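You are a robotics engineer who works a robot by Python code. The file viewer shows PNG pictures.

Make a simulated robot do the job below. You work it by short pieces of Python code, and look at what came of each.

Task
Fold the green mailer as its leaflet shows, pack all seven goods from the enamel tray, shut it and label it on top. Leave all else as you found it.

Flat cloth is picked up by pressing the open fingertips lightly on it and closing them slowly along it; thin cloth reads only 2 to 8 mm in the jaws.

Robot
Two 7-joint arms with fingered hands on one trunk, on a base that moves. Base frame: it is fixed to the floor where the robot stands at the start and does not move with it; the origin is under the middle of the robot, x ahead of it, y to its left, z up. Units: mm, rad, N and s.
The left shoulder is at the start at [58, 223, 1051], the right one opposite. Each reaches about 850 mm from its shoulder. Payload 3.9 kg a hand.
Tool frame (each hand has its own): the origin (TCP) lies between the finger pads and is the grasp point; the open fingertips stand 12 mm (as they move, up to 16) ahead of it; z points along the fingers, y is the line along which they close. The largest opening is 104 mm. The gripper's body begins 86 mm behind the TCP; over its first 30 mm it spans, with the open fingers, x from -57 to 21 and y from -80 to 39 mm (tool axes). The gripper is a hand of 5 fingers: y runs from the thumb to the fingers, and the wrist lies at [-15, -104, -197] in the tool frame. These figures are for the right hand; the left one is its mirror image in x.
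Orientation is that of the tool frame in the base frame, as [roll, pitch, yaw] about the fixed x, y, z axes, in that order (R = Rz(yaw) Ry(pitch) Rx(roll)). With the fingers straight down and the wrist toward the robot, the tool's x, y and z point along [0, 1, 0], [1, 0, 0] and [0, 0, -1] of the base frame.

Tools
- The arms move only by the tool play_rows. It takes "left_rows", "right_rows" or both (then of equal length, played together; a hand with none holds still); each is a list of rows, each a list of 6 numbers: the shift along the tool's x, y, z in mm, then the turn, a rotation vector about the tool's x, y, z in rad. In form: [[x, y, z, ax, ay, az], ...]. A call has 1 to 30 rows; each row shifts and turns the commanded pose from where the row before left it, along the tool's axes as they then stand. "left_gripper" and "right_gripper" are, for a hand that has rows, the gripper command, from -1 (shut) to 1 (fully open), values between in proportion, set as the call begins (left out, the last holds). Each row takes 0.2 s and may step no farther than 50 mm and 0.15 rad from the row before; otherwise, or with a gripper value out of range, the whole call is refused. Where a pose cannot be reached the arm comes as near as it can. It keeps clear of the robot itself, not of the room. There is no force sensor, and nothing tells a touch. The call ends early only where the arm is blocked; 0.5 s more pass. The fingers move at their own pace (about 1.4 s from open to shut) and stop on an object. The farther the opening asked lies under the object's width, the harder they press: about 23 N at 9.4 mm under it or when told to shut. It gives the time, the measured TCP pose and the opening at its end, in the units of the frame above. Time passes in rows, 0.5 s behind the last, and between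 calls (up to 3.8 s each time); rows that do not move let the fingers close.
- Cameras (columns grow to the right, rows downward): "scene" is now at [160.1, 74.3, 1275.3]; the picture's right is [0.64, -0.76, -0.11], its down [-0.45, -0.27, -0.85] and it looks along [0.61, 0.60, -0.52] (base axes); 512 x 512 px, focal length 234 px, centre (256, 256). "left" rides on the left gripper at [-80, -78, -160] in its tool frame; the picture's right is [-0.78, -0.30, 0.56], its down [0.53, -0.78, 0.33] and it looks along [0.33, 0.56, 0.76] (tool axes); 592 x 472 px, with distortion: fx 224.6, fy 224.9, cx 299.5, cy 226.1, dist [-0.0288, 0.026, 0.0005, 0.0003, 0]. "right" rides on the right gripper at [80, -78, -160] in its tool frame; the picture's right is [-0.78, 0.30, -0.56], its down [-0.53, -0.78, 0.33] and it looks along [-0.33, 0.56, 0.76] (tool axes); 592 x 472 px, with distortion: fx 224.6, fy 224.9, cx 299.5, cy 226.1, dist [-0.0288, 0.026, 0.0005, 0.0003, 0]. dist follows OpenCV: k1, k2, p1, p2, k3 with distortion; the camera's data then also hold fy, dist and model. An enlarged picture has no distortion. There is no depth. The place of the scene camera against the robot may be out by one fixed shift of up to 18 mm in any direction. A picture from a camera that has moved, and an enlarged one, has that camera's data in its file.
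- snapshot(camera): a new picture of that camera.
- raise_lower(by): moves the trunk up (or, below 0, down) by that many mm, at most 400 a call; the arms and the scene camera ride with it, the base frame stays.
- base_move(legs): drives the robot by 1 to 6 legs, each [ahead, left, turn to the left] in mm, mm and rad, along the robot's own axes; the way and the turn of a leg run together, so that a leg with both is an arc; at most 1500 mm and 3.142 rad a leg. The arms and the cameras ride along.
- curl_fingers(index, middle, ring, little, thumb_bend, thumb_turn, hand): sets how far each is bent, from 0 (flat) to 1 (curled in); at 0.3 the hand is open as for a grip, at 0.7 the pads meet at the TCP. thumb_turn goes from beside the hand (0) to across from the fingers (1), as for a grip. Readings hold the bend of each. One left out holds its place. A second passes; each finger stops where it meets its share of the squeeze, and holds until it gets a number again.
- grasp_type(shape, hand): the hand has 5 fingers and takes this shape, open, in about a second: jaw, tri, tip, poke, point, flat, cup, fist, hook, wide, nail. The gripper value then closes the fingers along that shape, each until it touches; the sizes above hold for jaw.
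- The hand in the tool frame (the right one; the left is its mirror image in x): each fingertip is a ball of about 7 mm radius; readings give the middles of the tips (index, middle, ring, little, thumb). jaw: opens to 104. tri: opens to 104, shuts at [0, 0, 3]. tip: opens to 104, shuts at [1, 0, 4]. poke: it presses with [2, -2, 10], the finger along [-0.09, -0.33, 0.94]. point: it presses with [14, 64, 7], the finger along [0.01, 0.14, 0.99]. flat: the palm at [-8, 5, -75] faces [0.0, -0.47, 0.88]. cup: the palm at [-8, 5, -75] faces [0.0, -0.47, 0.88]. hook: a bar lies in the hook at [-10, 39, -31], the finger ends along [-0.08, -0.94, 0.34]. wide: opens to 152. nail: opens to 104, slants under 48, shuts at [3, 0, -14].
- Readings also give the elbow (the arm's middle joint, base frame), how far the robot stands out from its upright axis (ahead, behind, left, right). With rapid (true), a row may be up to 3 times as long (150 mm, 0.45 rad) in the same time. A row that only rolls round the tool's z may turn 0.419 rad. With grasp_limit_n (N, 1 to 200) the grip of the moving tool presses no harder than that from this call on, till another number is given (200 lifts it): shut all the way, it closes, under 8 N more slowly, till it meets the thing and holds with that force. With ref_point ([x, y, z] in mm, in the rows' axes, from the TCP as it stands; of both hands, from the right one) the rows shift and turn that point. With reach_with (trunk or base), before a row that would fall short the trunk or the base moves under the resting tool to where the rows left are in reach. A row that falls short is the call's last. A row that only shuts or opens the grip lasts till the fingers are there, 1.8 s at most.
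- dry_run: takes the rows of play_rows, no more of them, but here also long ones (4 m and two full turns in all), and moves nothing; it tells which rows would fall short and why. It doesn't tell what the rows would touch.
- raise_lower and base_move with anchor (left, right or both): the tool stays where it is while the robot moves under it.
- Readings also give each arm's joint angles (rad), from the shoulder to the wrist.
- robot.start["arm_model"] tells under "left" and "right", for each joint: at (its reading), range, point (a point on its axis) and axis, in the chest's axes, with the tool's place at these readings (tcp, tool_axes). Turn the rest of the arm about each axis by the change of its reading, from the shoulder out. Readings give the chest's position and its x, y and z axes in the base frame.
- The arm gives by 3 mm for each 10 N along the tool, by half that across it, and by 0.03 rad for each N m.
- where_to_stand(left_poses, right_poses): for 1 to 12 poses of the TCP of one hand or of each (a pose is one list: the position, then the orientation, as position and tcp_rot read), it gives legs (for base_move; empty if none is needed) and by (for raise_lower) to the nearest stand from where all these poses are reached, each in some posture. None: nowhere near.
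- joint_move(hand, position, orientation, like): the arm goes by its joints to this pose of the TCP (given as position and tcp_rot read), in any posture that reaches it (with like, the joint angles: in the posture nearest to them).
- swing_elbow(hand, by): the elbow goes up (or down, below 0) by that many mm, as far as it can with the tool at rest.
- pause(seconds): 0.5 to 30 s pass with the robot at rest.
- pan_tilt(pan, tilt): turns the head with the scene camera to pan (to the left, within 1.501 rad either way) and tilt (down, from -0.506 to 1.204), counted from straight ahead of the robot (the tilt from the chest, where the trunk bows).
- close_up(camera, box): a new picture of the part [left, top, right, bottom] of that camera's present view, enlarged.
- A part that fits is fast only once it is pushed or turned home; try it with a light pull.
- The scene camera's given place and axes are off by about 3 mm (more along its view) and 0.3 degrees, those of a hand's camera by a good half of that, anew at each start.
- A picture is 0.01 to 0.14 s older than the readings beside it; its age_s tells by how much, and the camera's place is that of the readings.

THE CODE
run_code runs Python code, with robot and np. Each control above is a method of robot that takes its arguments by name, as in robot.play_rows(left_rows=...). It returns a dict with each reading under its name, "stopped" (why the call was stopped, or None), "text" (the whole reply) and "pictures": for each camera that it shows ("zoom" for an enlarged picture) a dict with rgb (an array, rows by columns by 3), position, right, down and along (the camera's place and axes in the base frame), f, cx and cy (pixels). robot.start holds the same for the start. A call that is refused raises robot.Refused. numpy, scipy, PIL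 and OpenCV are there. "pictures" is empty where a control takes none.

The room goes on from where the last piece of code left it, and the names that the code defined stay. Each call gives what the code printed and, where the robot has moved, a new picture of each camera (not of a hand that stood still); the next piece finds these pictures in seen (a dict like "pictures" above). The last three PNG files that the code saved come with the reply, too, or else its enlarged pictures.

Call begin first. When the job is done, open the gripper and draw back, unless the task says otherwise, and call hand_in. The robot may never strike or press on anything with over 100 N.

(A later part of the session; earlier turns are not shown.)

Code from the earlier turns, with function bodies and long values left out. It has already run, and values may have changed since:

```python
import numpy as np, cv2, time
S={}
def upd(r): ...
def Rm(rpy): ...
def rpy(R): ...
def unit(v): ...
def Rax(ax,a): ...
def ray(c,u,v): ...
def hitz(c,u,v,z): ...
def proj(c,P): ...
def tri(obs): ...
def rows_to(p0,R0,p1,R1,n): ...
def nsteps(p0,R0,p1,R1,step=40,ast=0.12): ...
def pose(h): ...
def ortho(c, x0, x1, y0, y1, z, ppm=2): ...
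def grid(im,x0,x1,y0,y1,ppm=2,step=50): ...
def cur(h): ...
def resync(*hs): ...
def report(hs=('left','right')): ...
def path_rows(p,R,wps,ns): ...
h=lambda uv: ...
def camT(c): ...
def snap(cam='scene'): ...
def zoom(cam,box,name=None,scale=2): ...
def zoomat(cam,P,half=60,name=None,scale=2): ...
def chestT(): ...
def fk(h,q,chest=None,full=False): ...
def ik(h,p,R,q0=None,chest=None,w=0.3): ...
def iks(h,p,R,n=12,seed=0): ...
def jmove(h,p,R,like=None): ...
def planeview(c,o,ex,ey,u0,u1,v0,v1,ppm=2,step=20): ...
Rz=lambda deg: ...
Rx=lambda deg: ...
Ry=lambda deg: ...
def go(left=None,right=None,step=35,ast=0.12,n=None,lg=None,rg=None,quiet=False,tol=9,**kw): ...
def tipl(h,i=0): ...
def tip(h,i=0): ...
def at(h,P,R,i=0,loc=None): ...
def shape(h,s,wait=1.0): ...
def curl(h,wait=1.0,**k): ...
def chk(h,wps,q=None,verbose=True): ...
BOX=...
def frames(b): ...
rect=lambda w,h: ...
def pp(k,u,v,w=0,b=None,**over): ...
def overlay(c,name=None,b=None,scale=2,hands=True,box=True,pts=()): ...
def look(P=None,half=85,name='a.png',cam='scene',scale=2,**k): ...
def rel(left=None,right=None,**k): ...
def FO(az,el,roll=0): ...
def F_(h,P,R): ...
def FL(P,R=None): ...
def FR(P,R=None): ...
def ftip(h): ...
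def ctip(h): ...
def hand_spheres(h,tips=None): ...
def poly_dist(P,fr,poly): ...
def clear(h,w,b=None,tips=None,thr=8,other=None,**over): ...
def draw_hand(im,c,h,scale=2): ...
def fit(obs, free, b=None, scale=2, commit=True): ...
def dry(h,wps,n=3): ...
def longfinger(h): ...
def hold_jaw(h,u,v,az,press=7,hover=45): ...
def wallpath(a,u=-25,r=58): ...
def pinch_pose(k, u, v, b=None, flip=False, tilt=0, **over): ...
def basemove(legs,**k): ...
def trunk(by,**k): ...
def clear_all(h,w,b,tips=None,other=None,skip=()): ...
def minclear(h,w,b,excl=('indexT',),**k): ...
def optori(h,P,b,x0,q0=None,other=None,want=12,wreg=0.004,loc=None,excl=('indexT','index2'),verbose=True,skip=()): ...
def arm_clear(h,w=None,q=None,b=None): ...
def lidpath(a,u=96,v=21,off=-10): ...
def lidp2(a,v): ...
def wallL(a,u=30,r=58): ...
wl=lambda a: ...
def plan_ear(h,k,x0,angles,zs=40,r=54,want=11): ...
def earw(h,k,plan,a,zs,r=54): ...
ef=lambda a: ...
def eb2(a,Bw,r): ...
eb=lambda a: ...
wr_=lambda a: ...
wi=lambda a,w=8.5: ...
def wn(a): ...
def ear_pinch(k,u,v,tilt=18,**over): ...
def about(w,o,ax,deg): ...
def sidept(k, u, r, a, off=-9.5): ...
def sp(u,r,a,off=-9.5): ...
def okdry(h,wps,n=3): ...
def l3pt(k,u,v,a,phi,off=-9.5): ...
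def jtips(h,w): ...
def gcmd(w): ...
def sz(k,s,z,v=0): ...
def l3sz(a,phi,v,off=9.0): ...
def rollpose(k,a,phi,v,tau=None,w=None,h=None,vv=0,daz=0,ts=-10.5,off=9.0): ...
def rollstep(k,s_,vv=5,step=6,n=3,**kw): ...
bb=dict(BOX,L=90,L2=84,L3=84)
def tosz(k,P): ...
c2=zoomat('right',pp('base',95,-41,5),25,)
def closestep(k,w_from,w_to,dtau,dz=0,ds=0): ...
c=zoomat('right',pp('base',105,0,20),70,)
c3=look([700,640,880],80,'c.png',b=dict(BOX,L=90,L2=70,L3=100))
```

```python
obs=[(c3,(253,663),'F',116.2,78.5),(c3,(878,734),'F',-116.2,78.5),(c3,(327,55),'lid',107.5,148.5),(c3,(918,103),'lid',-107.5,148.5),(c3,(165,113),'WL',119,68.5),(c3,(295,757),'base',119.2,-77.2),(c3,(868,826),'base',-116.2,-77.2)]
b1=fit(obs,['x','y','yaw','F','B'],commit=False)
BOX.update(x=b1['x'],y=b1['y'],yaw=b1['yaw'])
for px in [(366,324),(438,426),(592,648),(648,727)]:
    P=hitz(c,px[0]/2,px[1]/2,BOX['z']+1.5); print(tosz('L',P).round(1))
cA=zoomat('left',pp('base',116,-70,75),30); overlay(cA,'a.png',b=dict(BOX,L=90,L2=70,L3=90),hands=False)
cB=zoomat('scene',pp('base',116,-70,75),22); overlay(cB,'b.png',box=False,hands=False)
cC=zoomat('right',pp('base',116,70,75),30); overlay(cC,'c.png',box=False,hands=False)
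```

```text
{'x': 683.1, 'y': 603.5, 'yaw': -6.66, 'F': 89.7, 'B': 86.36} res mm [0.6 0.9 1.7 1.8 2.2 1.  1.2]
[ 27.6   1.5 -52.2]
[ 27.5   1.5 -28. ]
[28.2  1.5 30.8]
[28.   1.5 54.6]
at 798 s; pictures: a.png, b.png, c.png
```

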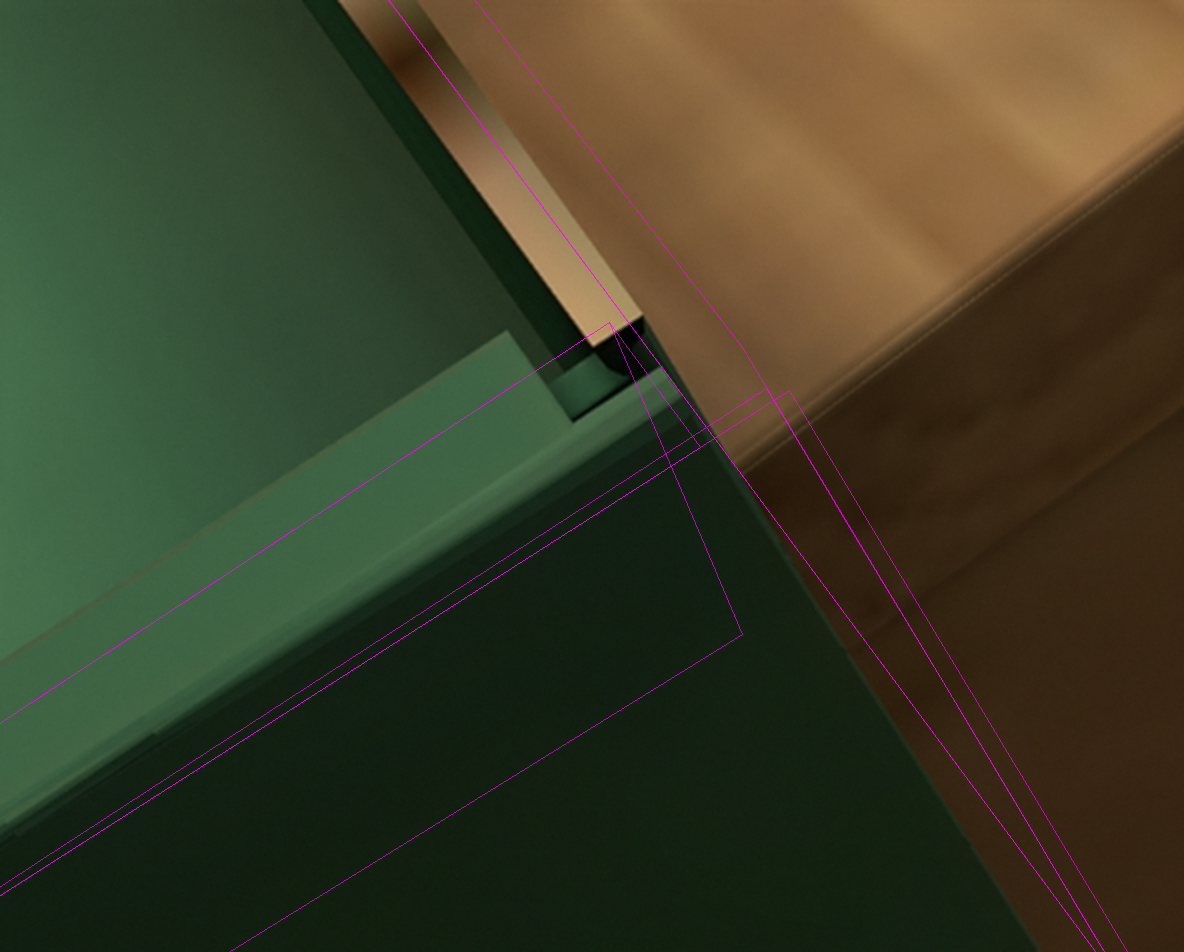

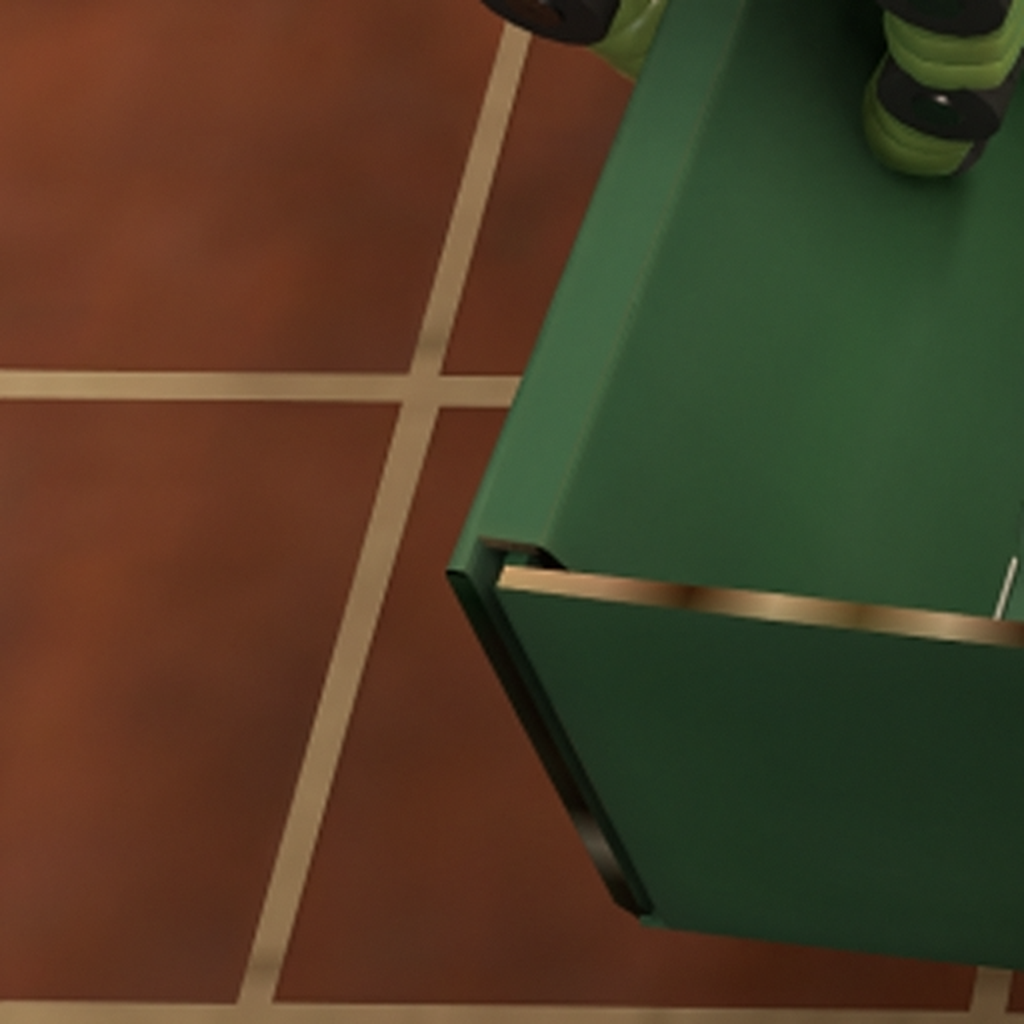

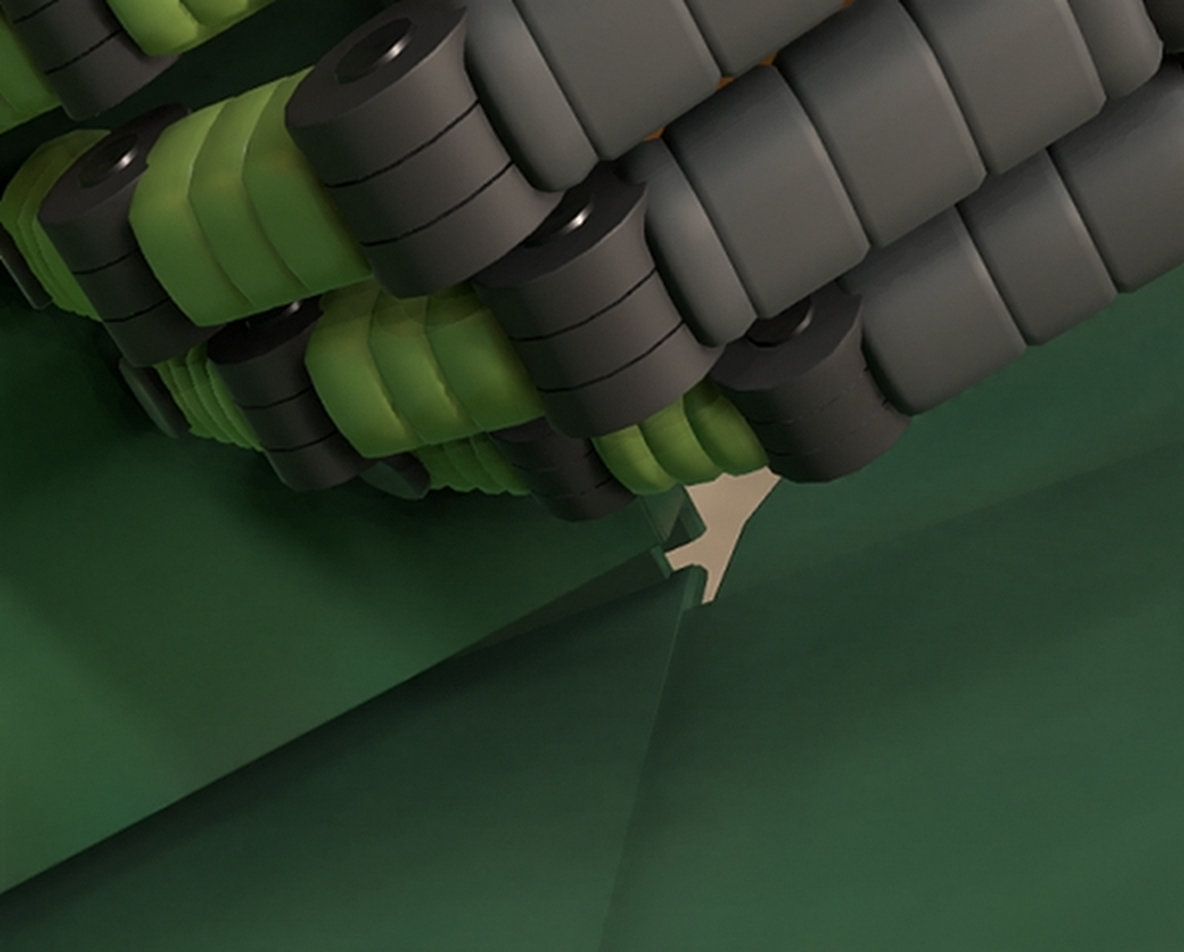

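```python
BOX['y']-=3
seq=[dict(a=90,phi=155,v=34,h=53,ts=-8),dict(a=90,phi=142,v=37,h=52,ts=-9),dict(a=90,phi=138,v=46,h=46,ts=-9.5),dict(a=90,phi=138,v=58,h=38,ts=-9.5),dict(a=90,phi=150,v=60,h=31,ts=-9.5)]
for s_ in seq:
    w_,ww,tau,f=rollpose('L',vv=5,**s_); print(round(ww),round(tau),f.round(),minclear('left',w_,dict(BOX,L=90,L2=75,L3=s_['phi']-75),tips=jtips('left',ww),excl=('indexT','middleT','ringT','thumbT')))
for s_ in seq: rollstep('L',s_,step=5)
bb=dict(BOX,L=90,L2=75,L3=75)
c=look([700,640,880],80,'a.png',b=bb)
c2=zoomat('right',pp('base',105,0,20),70,); overlay(c2,'b.png',b=bb,box=False,hands=False)
c3=zoomat('left',pp('base',119,0,50),100); overlay(c3,'c.png',b=bb)
```

```text
22 0 [29. 53.] [(3.9, 'L:thumb2'), (5.8, 'L3:middle2'), (7.5, 'BL:thumb2')]
30 6 [36. 57.] [(5.6, 'L:thumb2'), (6.4, 'L3:middle2'), (9.2, 'BL:thumb2')]
38 7 [44. 53.] [(6.0, 'L:thumb2'), (6.5, 'L3:middle2'), (9.5, 'BL:thumb2')]
46 5 [52. 44.] [(5.4, 'L:thumb2'), (6.4, 'L3:middle2'), (8.8, 'BL:thumb2')]
39 2 [44. 33.] [(5.1, 'L:thumb2'), (5.5, 'L3:middle2'), (8.5, 'BL:thumb2')]
155 w cmd 22 read 22.1 err [ 0.1 -1.4 -1.3]
142 w cmd 30 read 28.9 err [ 1.7 -2.3  0.6]
138 w cmd 38 read 40.3 err [ 0.5 -1.6  0.8]
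138 w cmd 46 read 47.5 err [-0.5 -2.  -0. ]
150 w cmd 39 read 34.7 err [ 1.  -0.9  0.8]
at 806 s; pictures: scene, left, a.png, b.png, c.png
```

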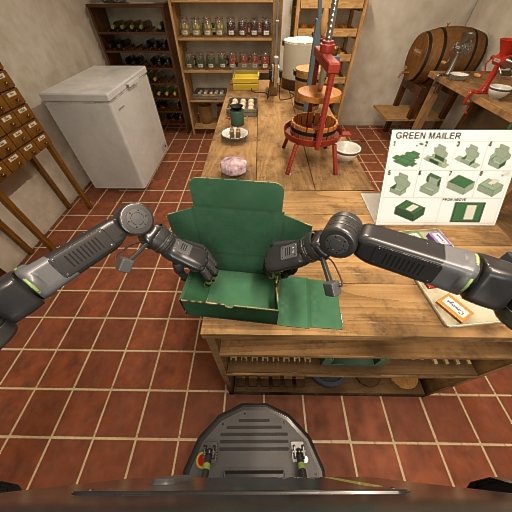

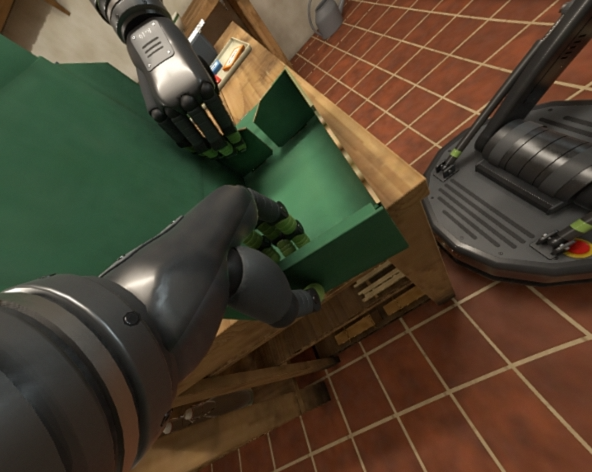

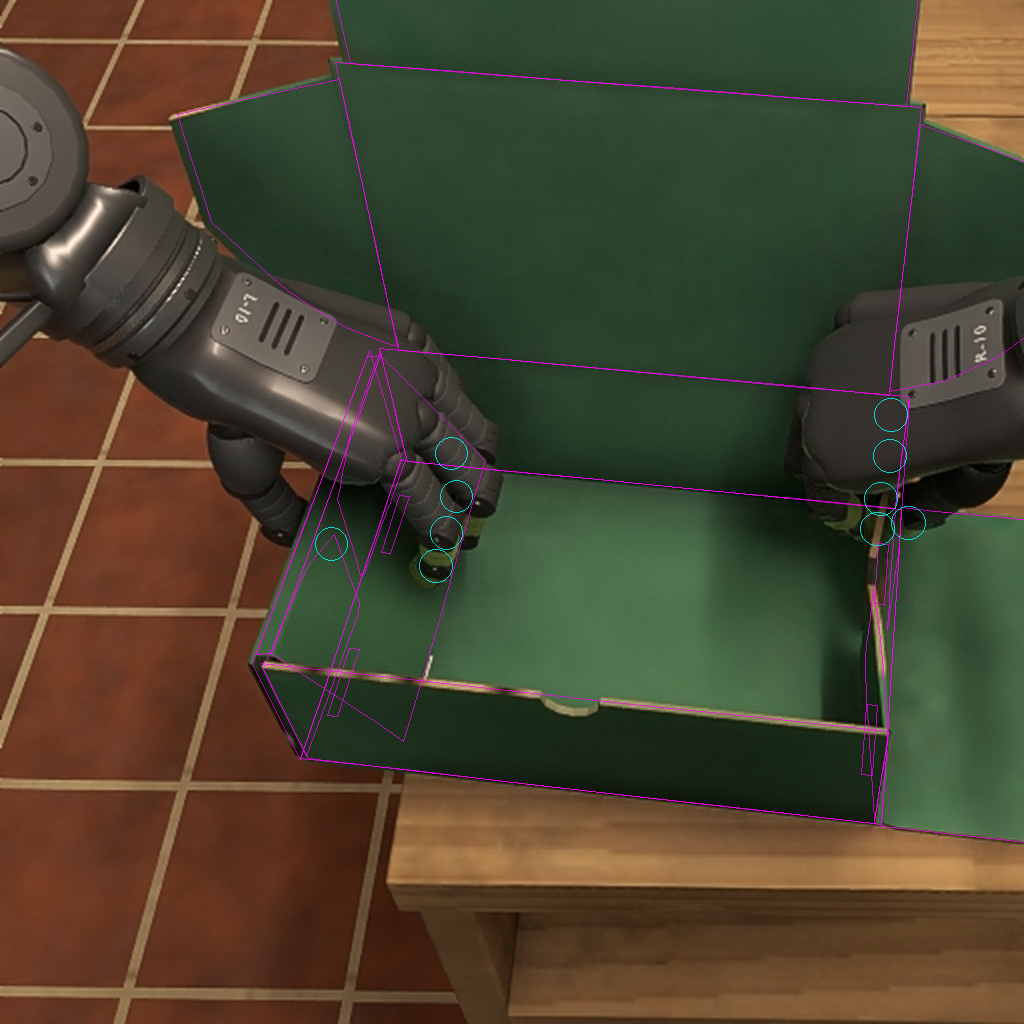

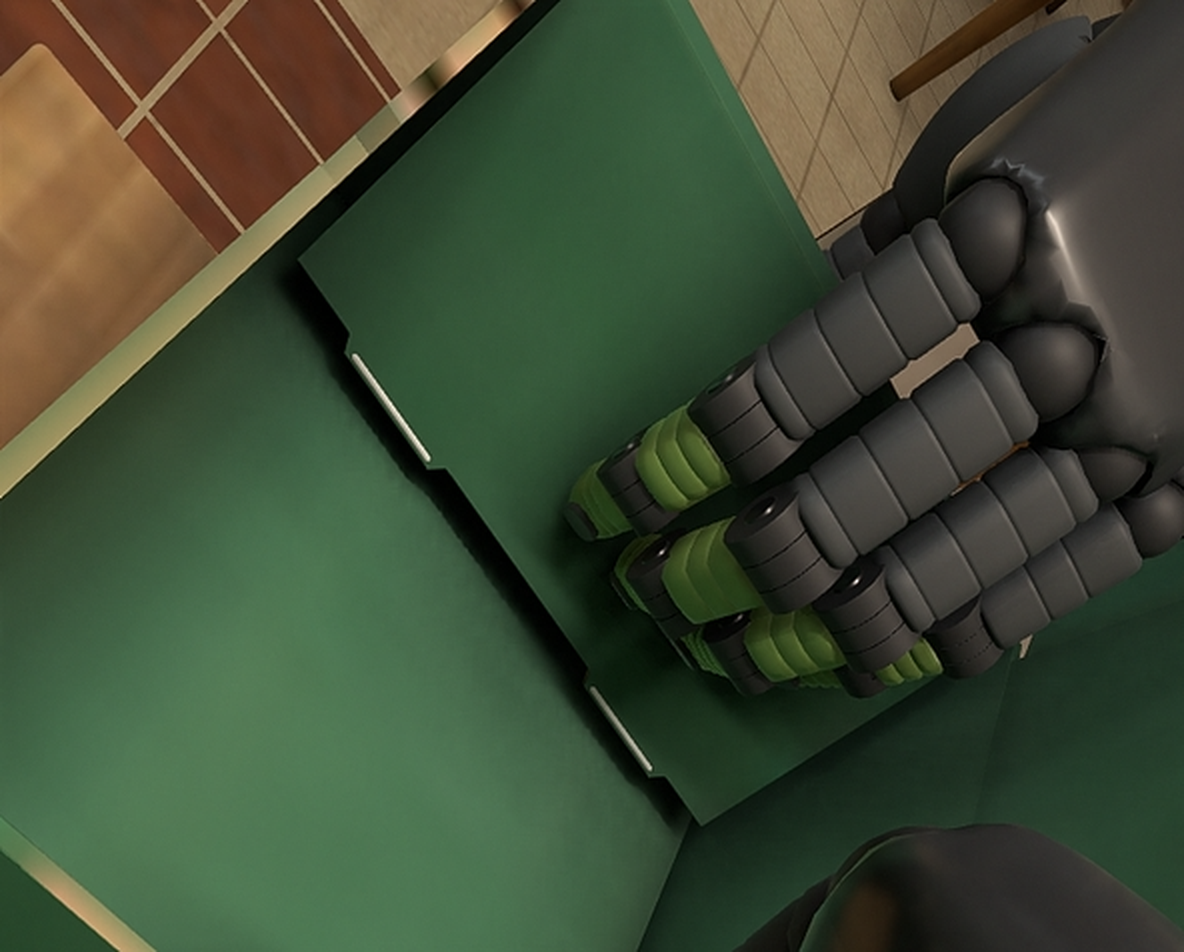

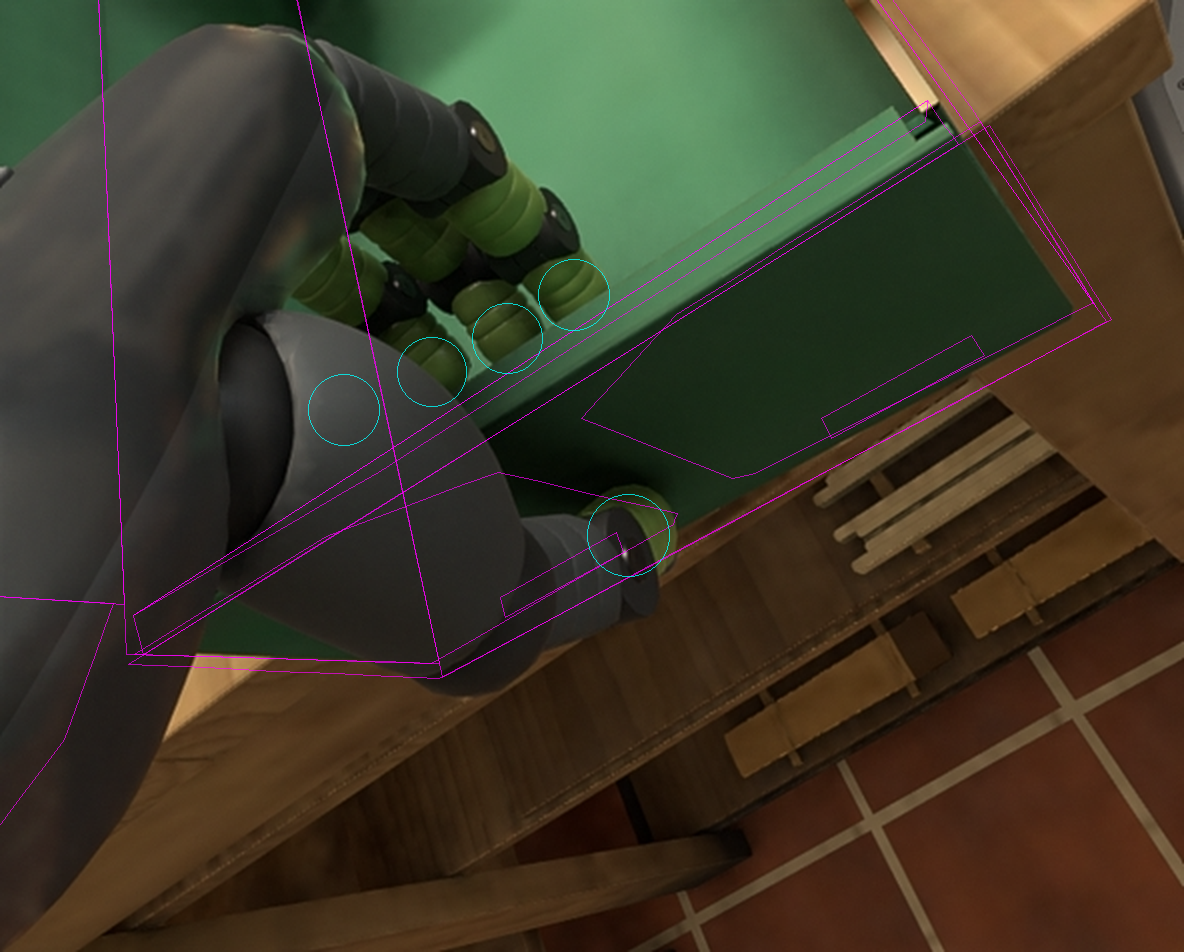

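```python
rollstep('L',dict(a=90,phi=160,v=59,h=29,ts=-9),step=4,grasp_limit_n=200)
w0=rollpose('L',a=90,phi=160,v=59,h=29,ts=-9)[1]
closestep('L',w0,22,2.5,ds=0.5)
closestep('L',22,16,2.5,ds=1)
c=zoomat('right',pp('base',105,0,20),70,); overlay(c,'a.png',box=False,hands=False)
closestep('L',16,10,3,ds=1)
c=zoomat('right',pp('base',105,0,20),70,); overlay(c,'b.png',box=False,hands=False)
c3=look([700,640,880],80,'c.png',b=dict(BOX,L=90,L2=70,L3=100))
```

```text
160 w cmd 29 read 27.8 err [-0.2 -3.7  2.2]
w 22 read 23.3 err [-0.2 -1.4  0.2] [array([31.4, 28.5]), array([32.3, 28.4]), array([-3. , 30.3])]
w 16 read 21.0 err [ 0.2 -1.9  0.9] [array([28.7, 31.5]), array([28.6, 31.6]), array([-2.9, 31.5])]
w 10 read 17.1 err [ 1.3 -1.   1.1] [array([22.6, 32.4]), array([22.8, 34.1]), array([-3.5, 33. ])]
at 811 s; pictures: scene, left, a.png, b.png, c.png
```

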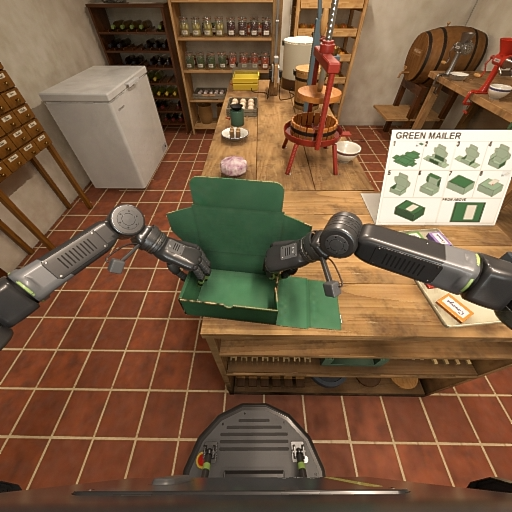

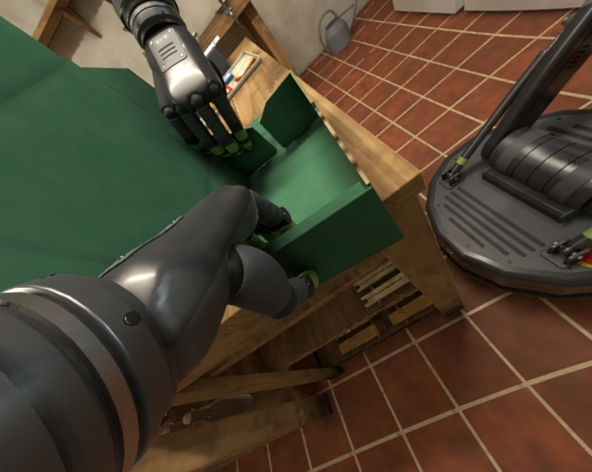

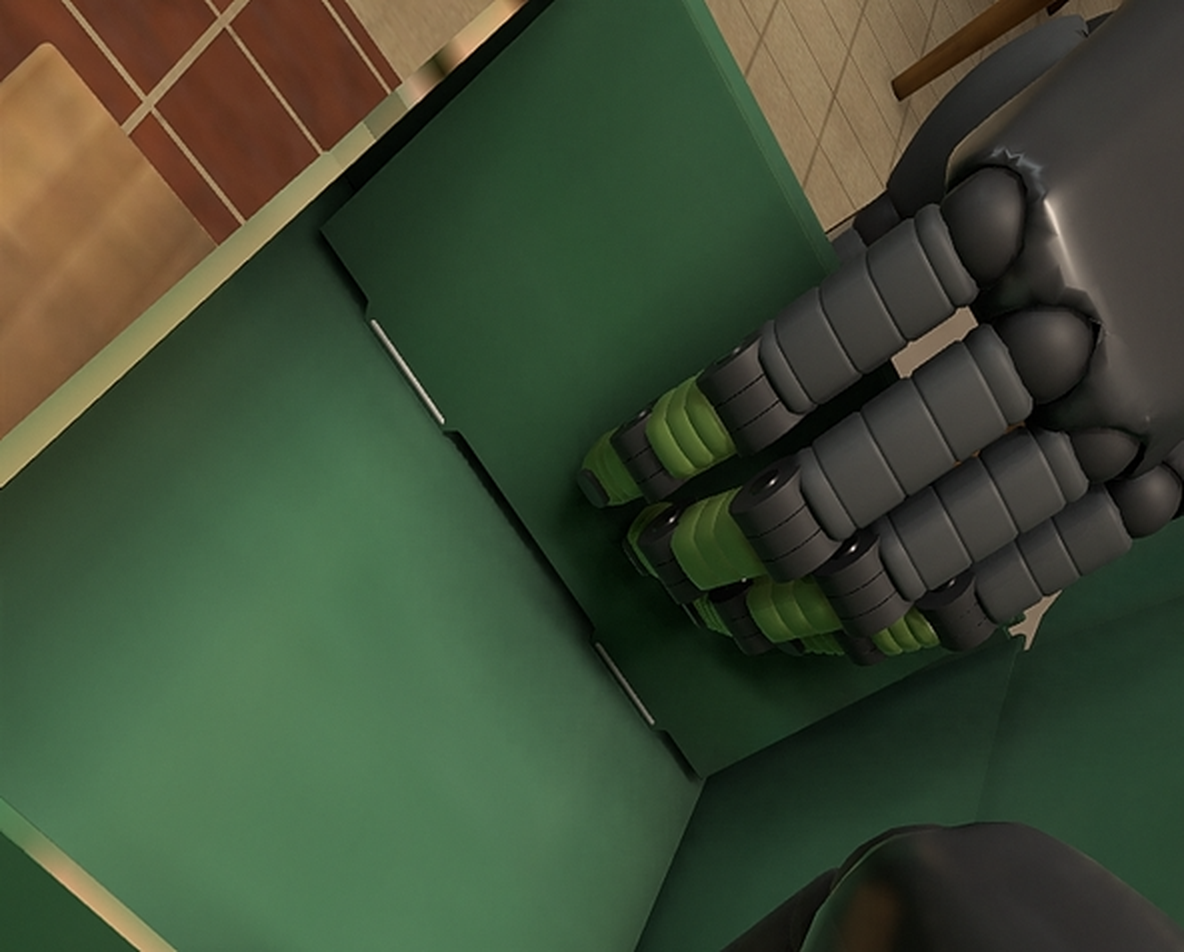

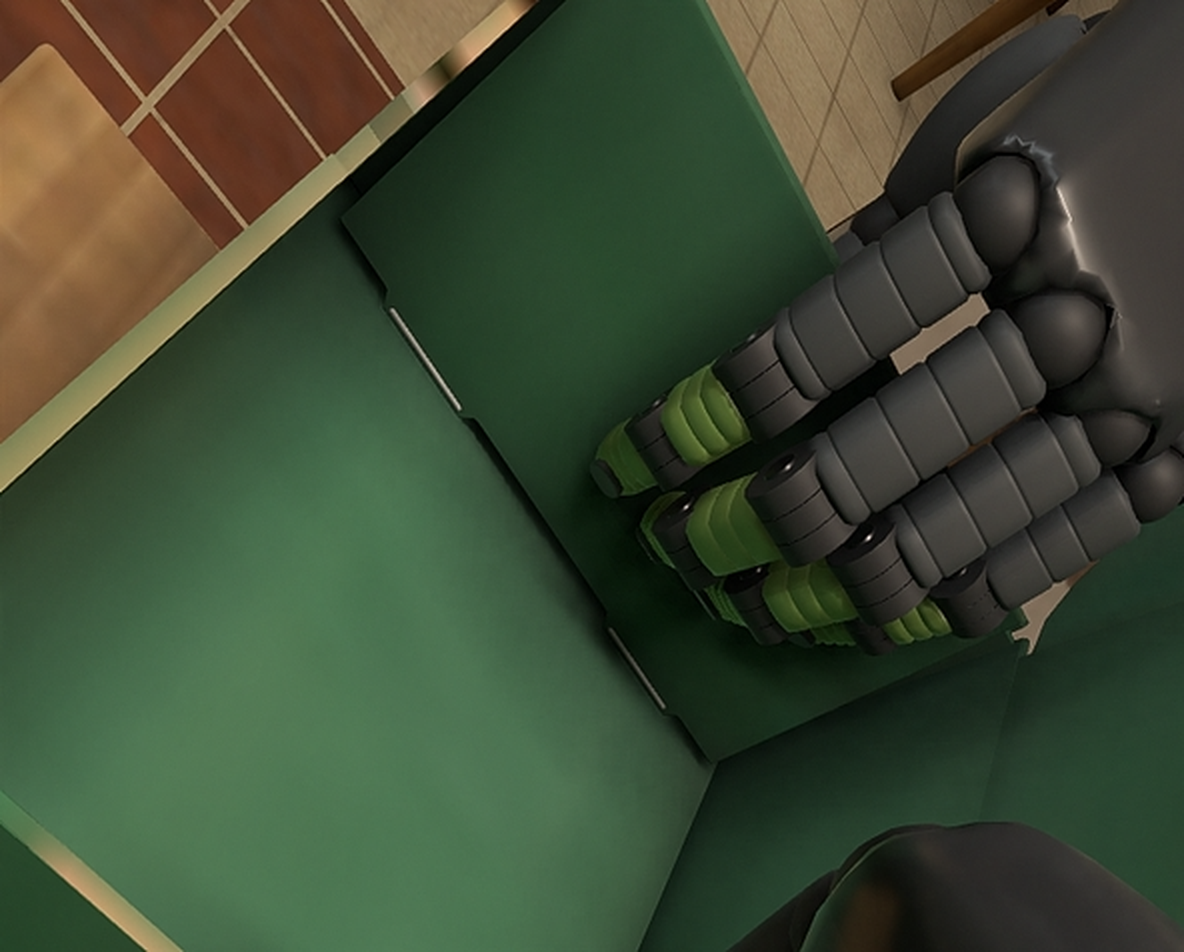

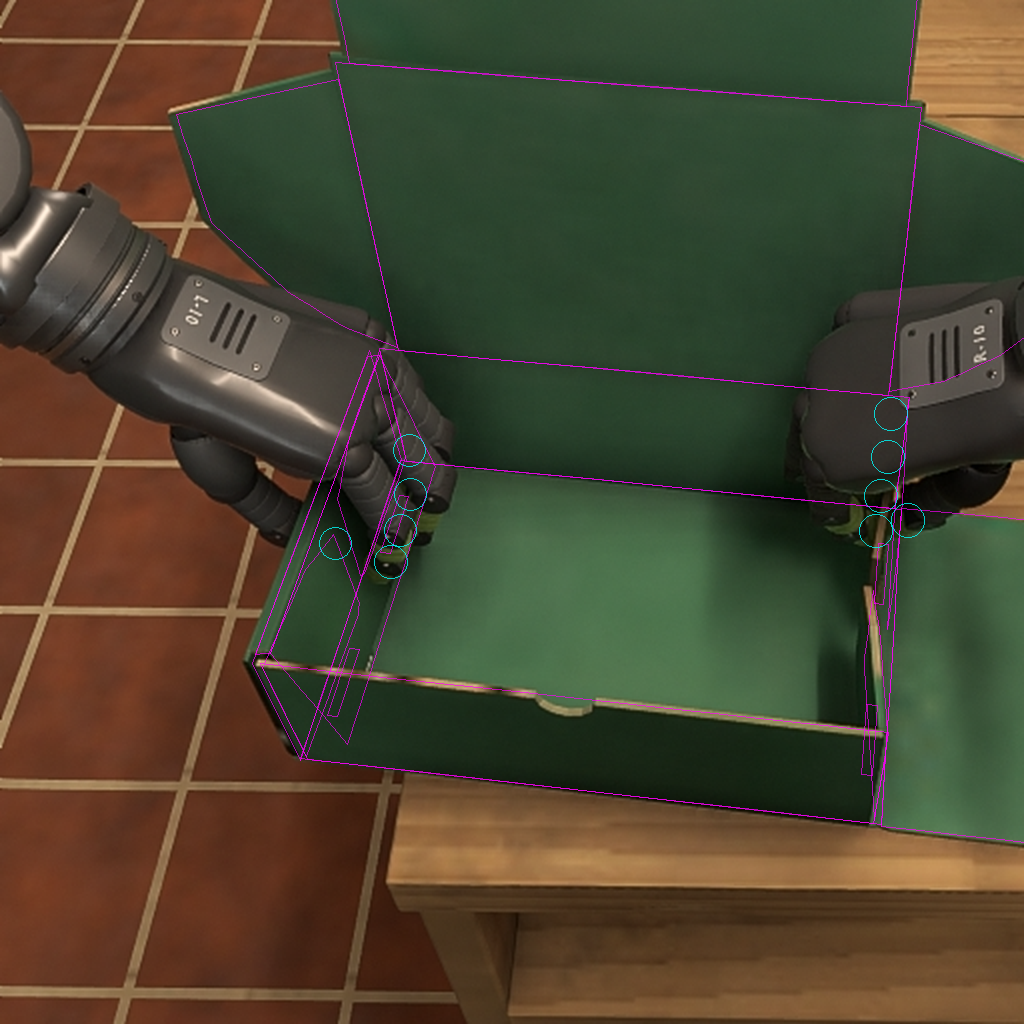

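```python
closestep('L',10,5,1.5,ds=0.5)
c=zoomat('right',pp('base',105,0,20),70,); overlay(c,'a.png',box=False,hands=False)
closestep('L',5,0,0,ds=1.5)
go(left=cur('left'),n=3); print(S['left_gripper_width'])
c=zoomat('right',pp('base',105,0,20),70,); overlay(c,'b.png',box=False,hands=False)
c3=look([700,640,880],80,'c.png',b=dict(BOX,L=90,L2=90,L3=90))
```

```text
w 5 read 13.3 err [ 0.3 -0.3 -0.8] [array([16.2, 31.9]), array([17.8, 32.3]), array([-3.3, 31.5])]
w 0 read 11.9 err [-0.2 -0.8 -0.9] [array([14.7, 31.4]), array([16.5, 30.8]), array([-2.9, 30.8])]
left: p=[701.4 714.6 854.7] w=11.9 err=[-0.1 -0.6 -0.8] aerr=[ 0.001  0.003 -0.006]
11.9
at 814 s; pictures: scene, left, a.png, b.png, c.png
```

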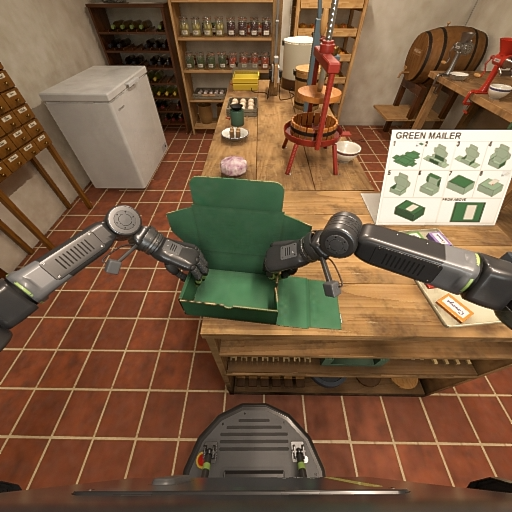

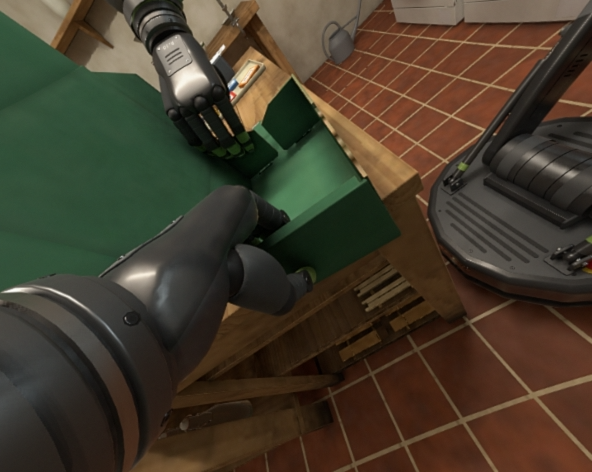

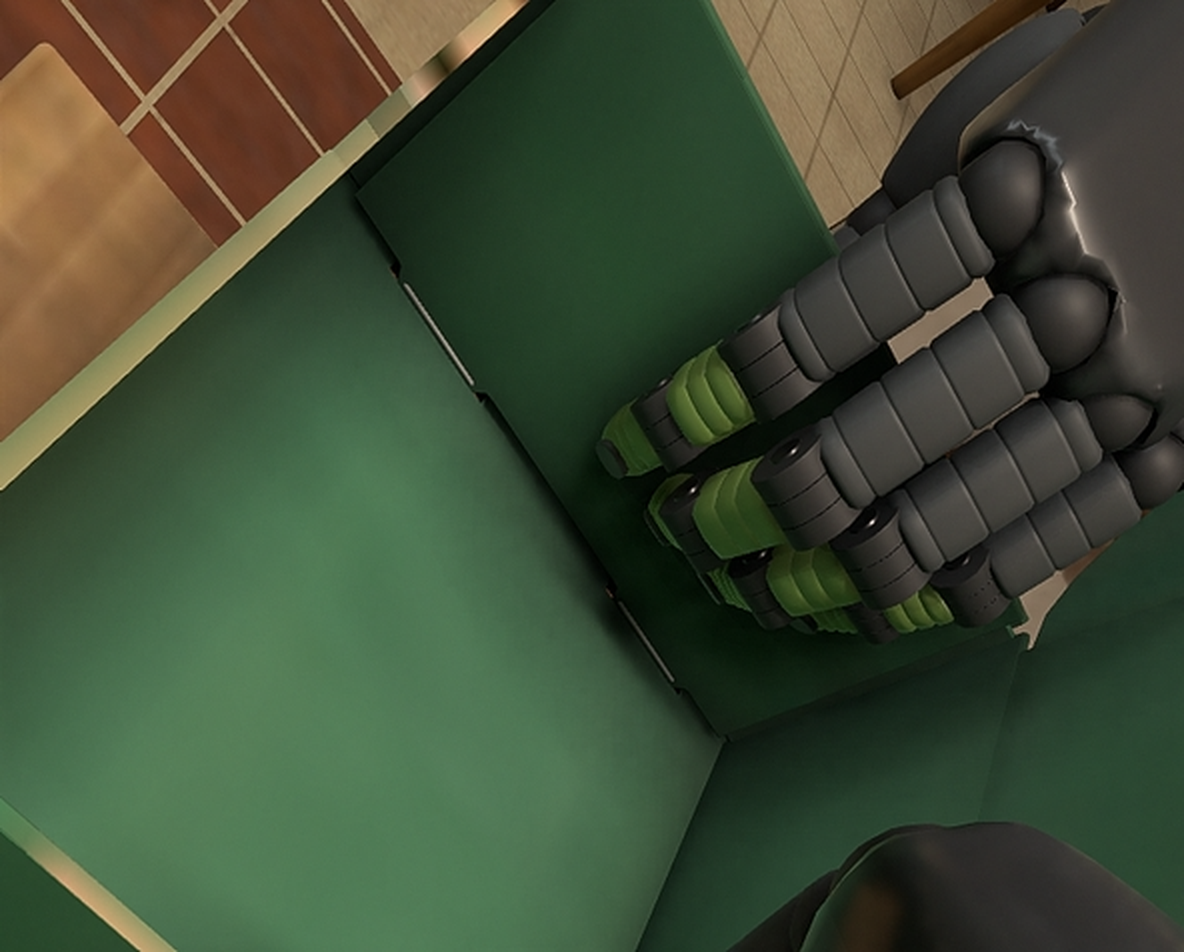

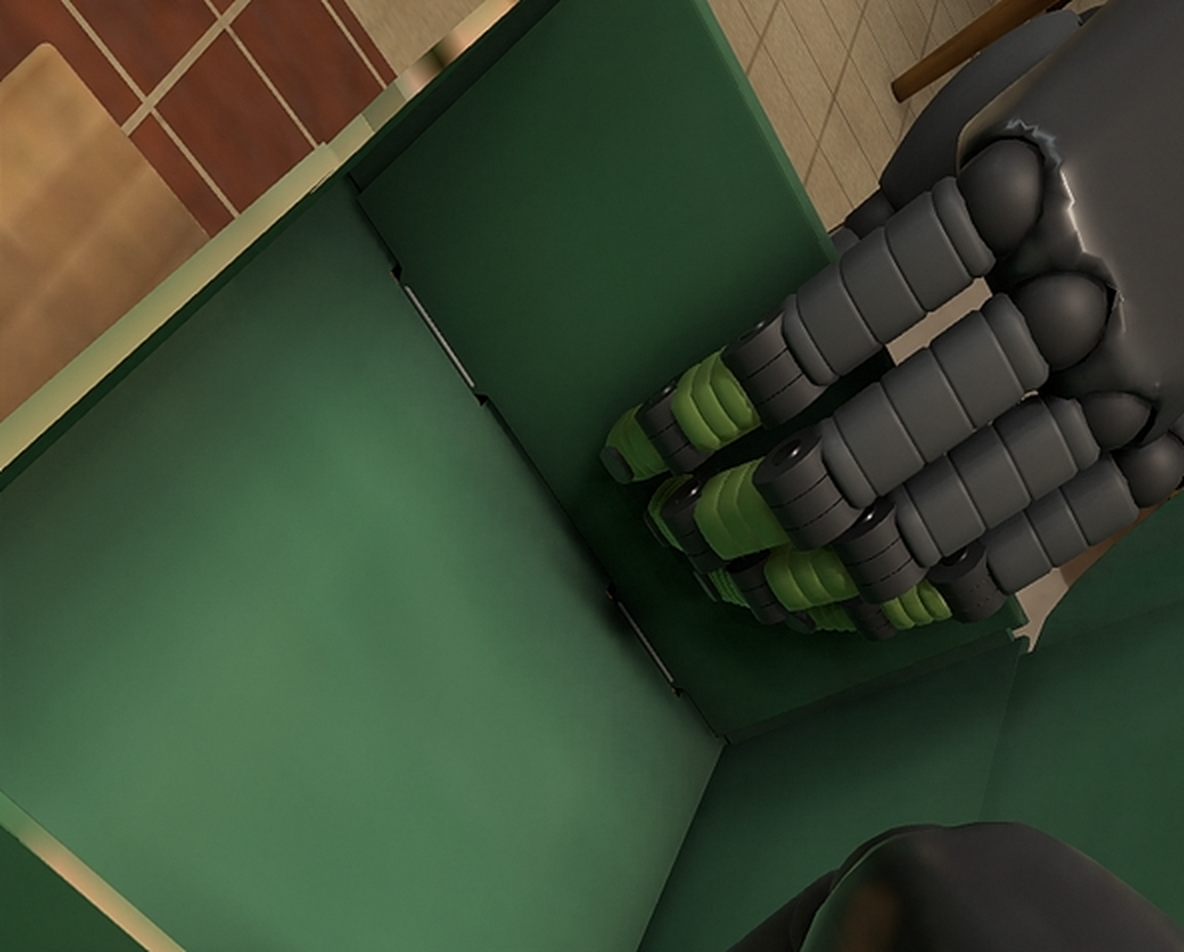

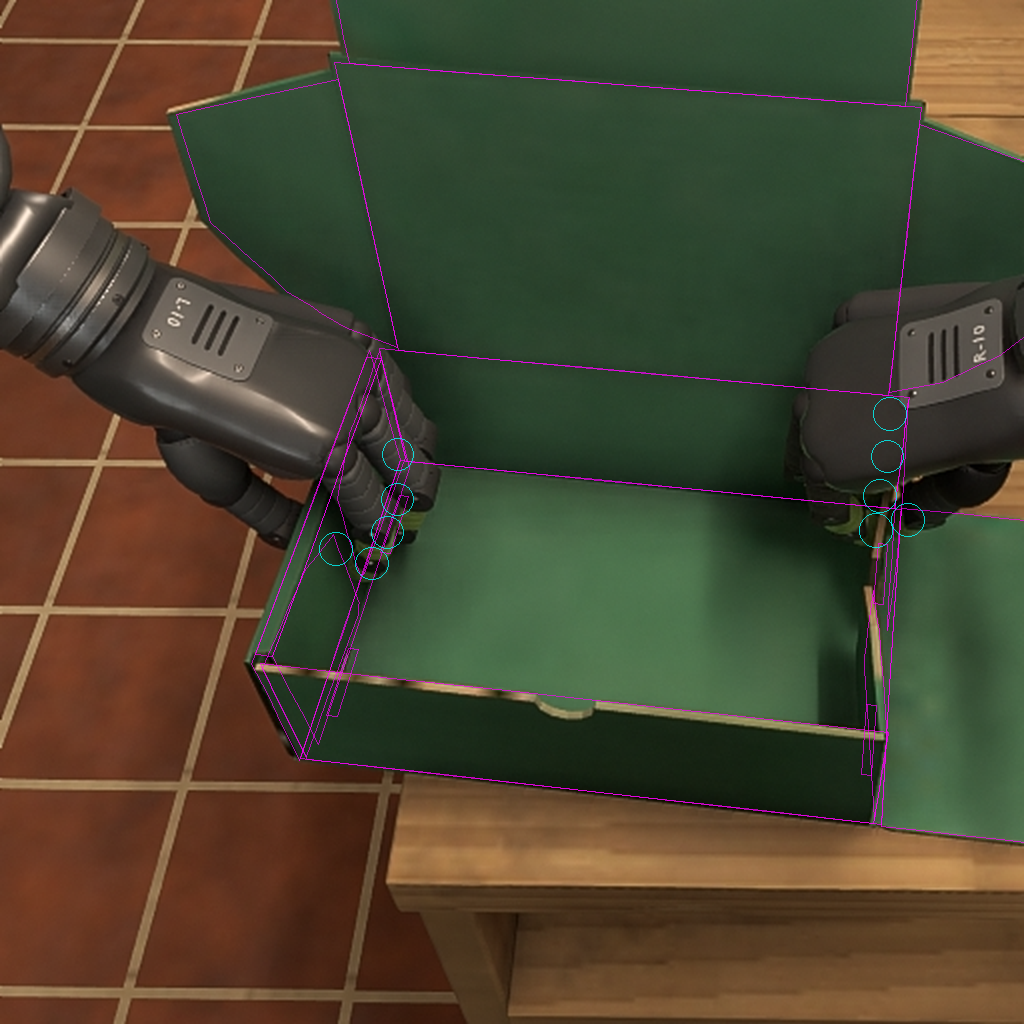

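```python
cA=zoomat('right',pp('base',111,-41,2),20); overlay(cA,'a.png',box=False,hands=False)
closestep('L',0,0,-4); closestep('L',0,0,-4)
cB=zoomat('right',pp('base',111,-41,2),20); overlay(cB,'b.png',box=False,hands=False)
c=zoomat('right',pp('base',105,0,20),70,); overlay(c,'c.png',box=False,hands=False)
```

```text
w 0 read 10.7 err [-0.3 -0.9  0.4] [array([15.3, 30.8]), array([15.4, 32.4]), array([-3.4, 32.7])]
w 0 read 10.0 err [-0.6 -1.3 -0.2] [array([15.5, 29.1]), array([15.9, 30.6]), array([-3. , 31.5])]
at 816 s; pictures: scene, left, a.png, b.png, c.png
```

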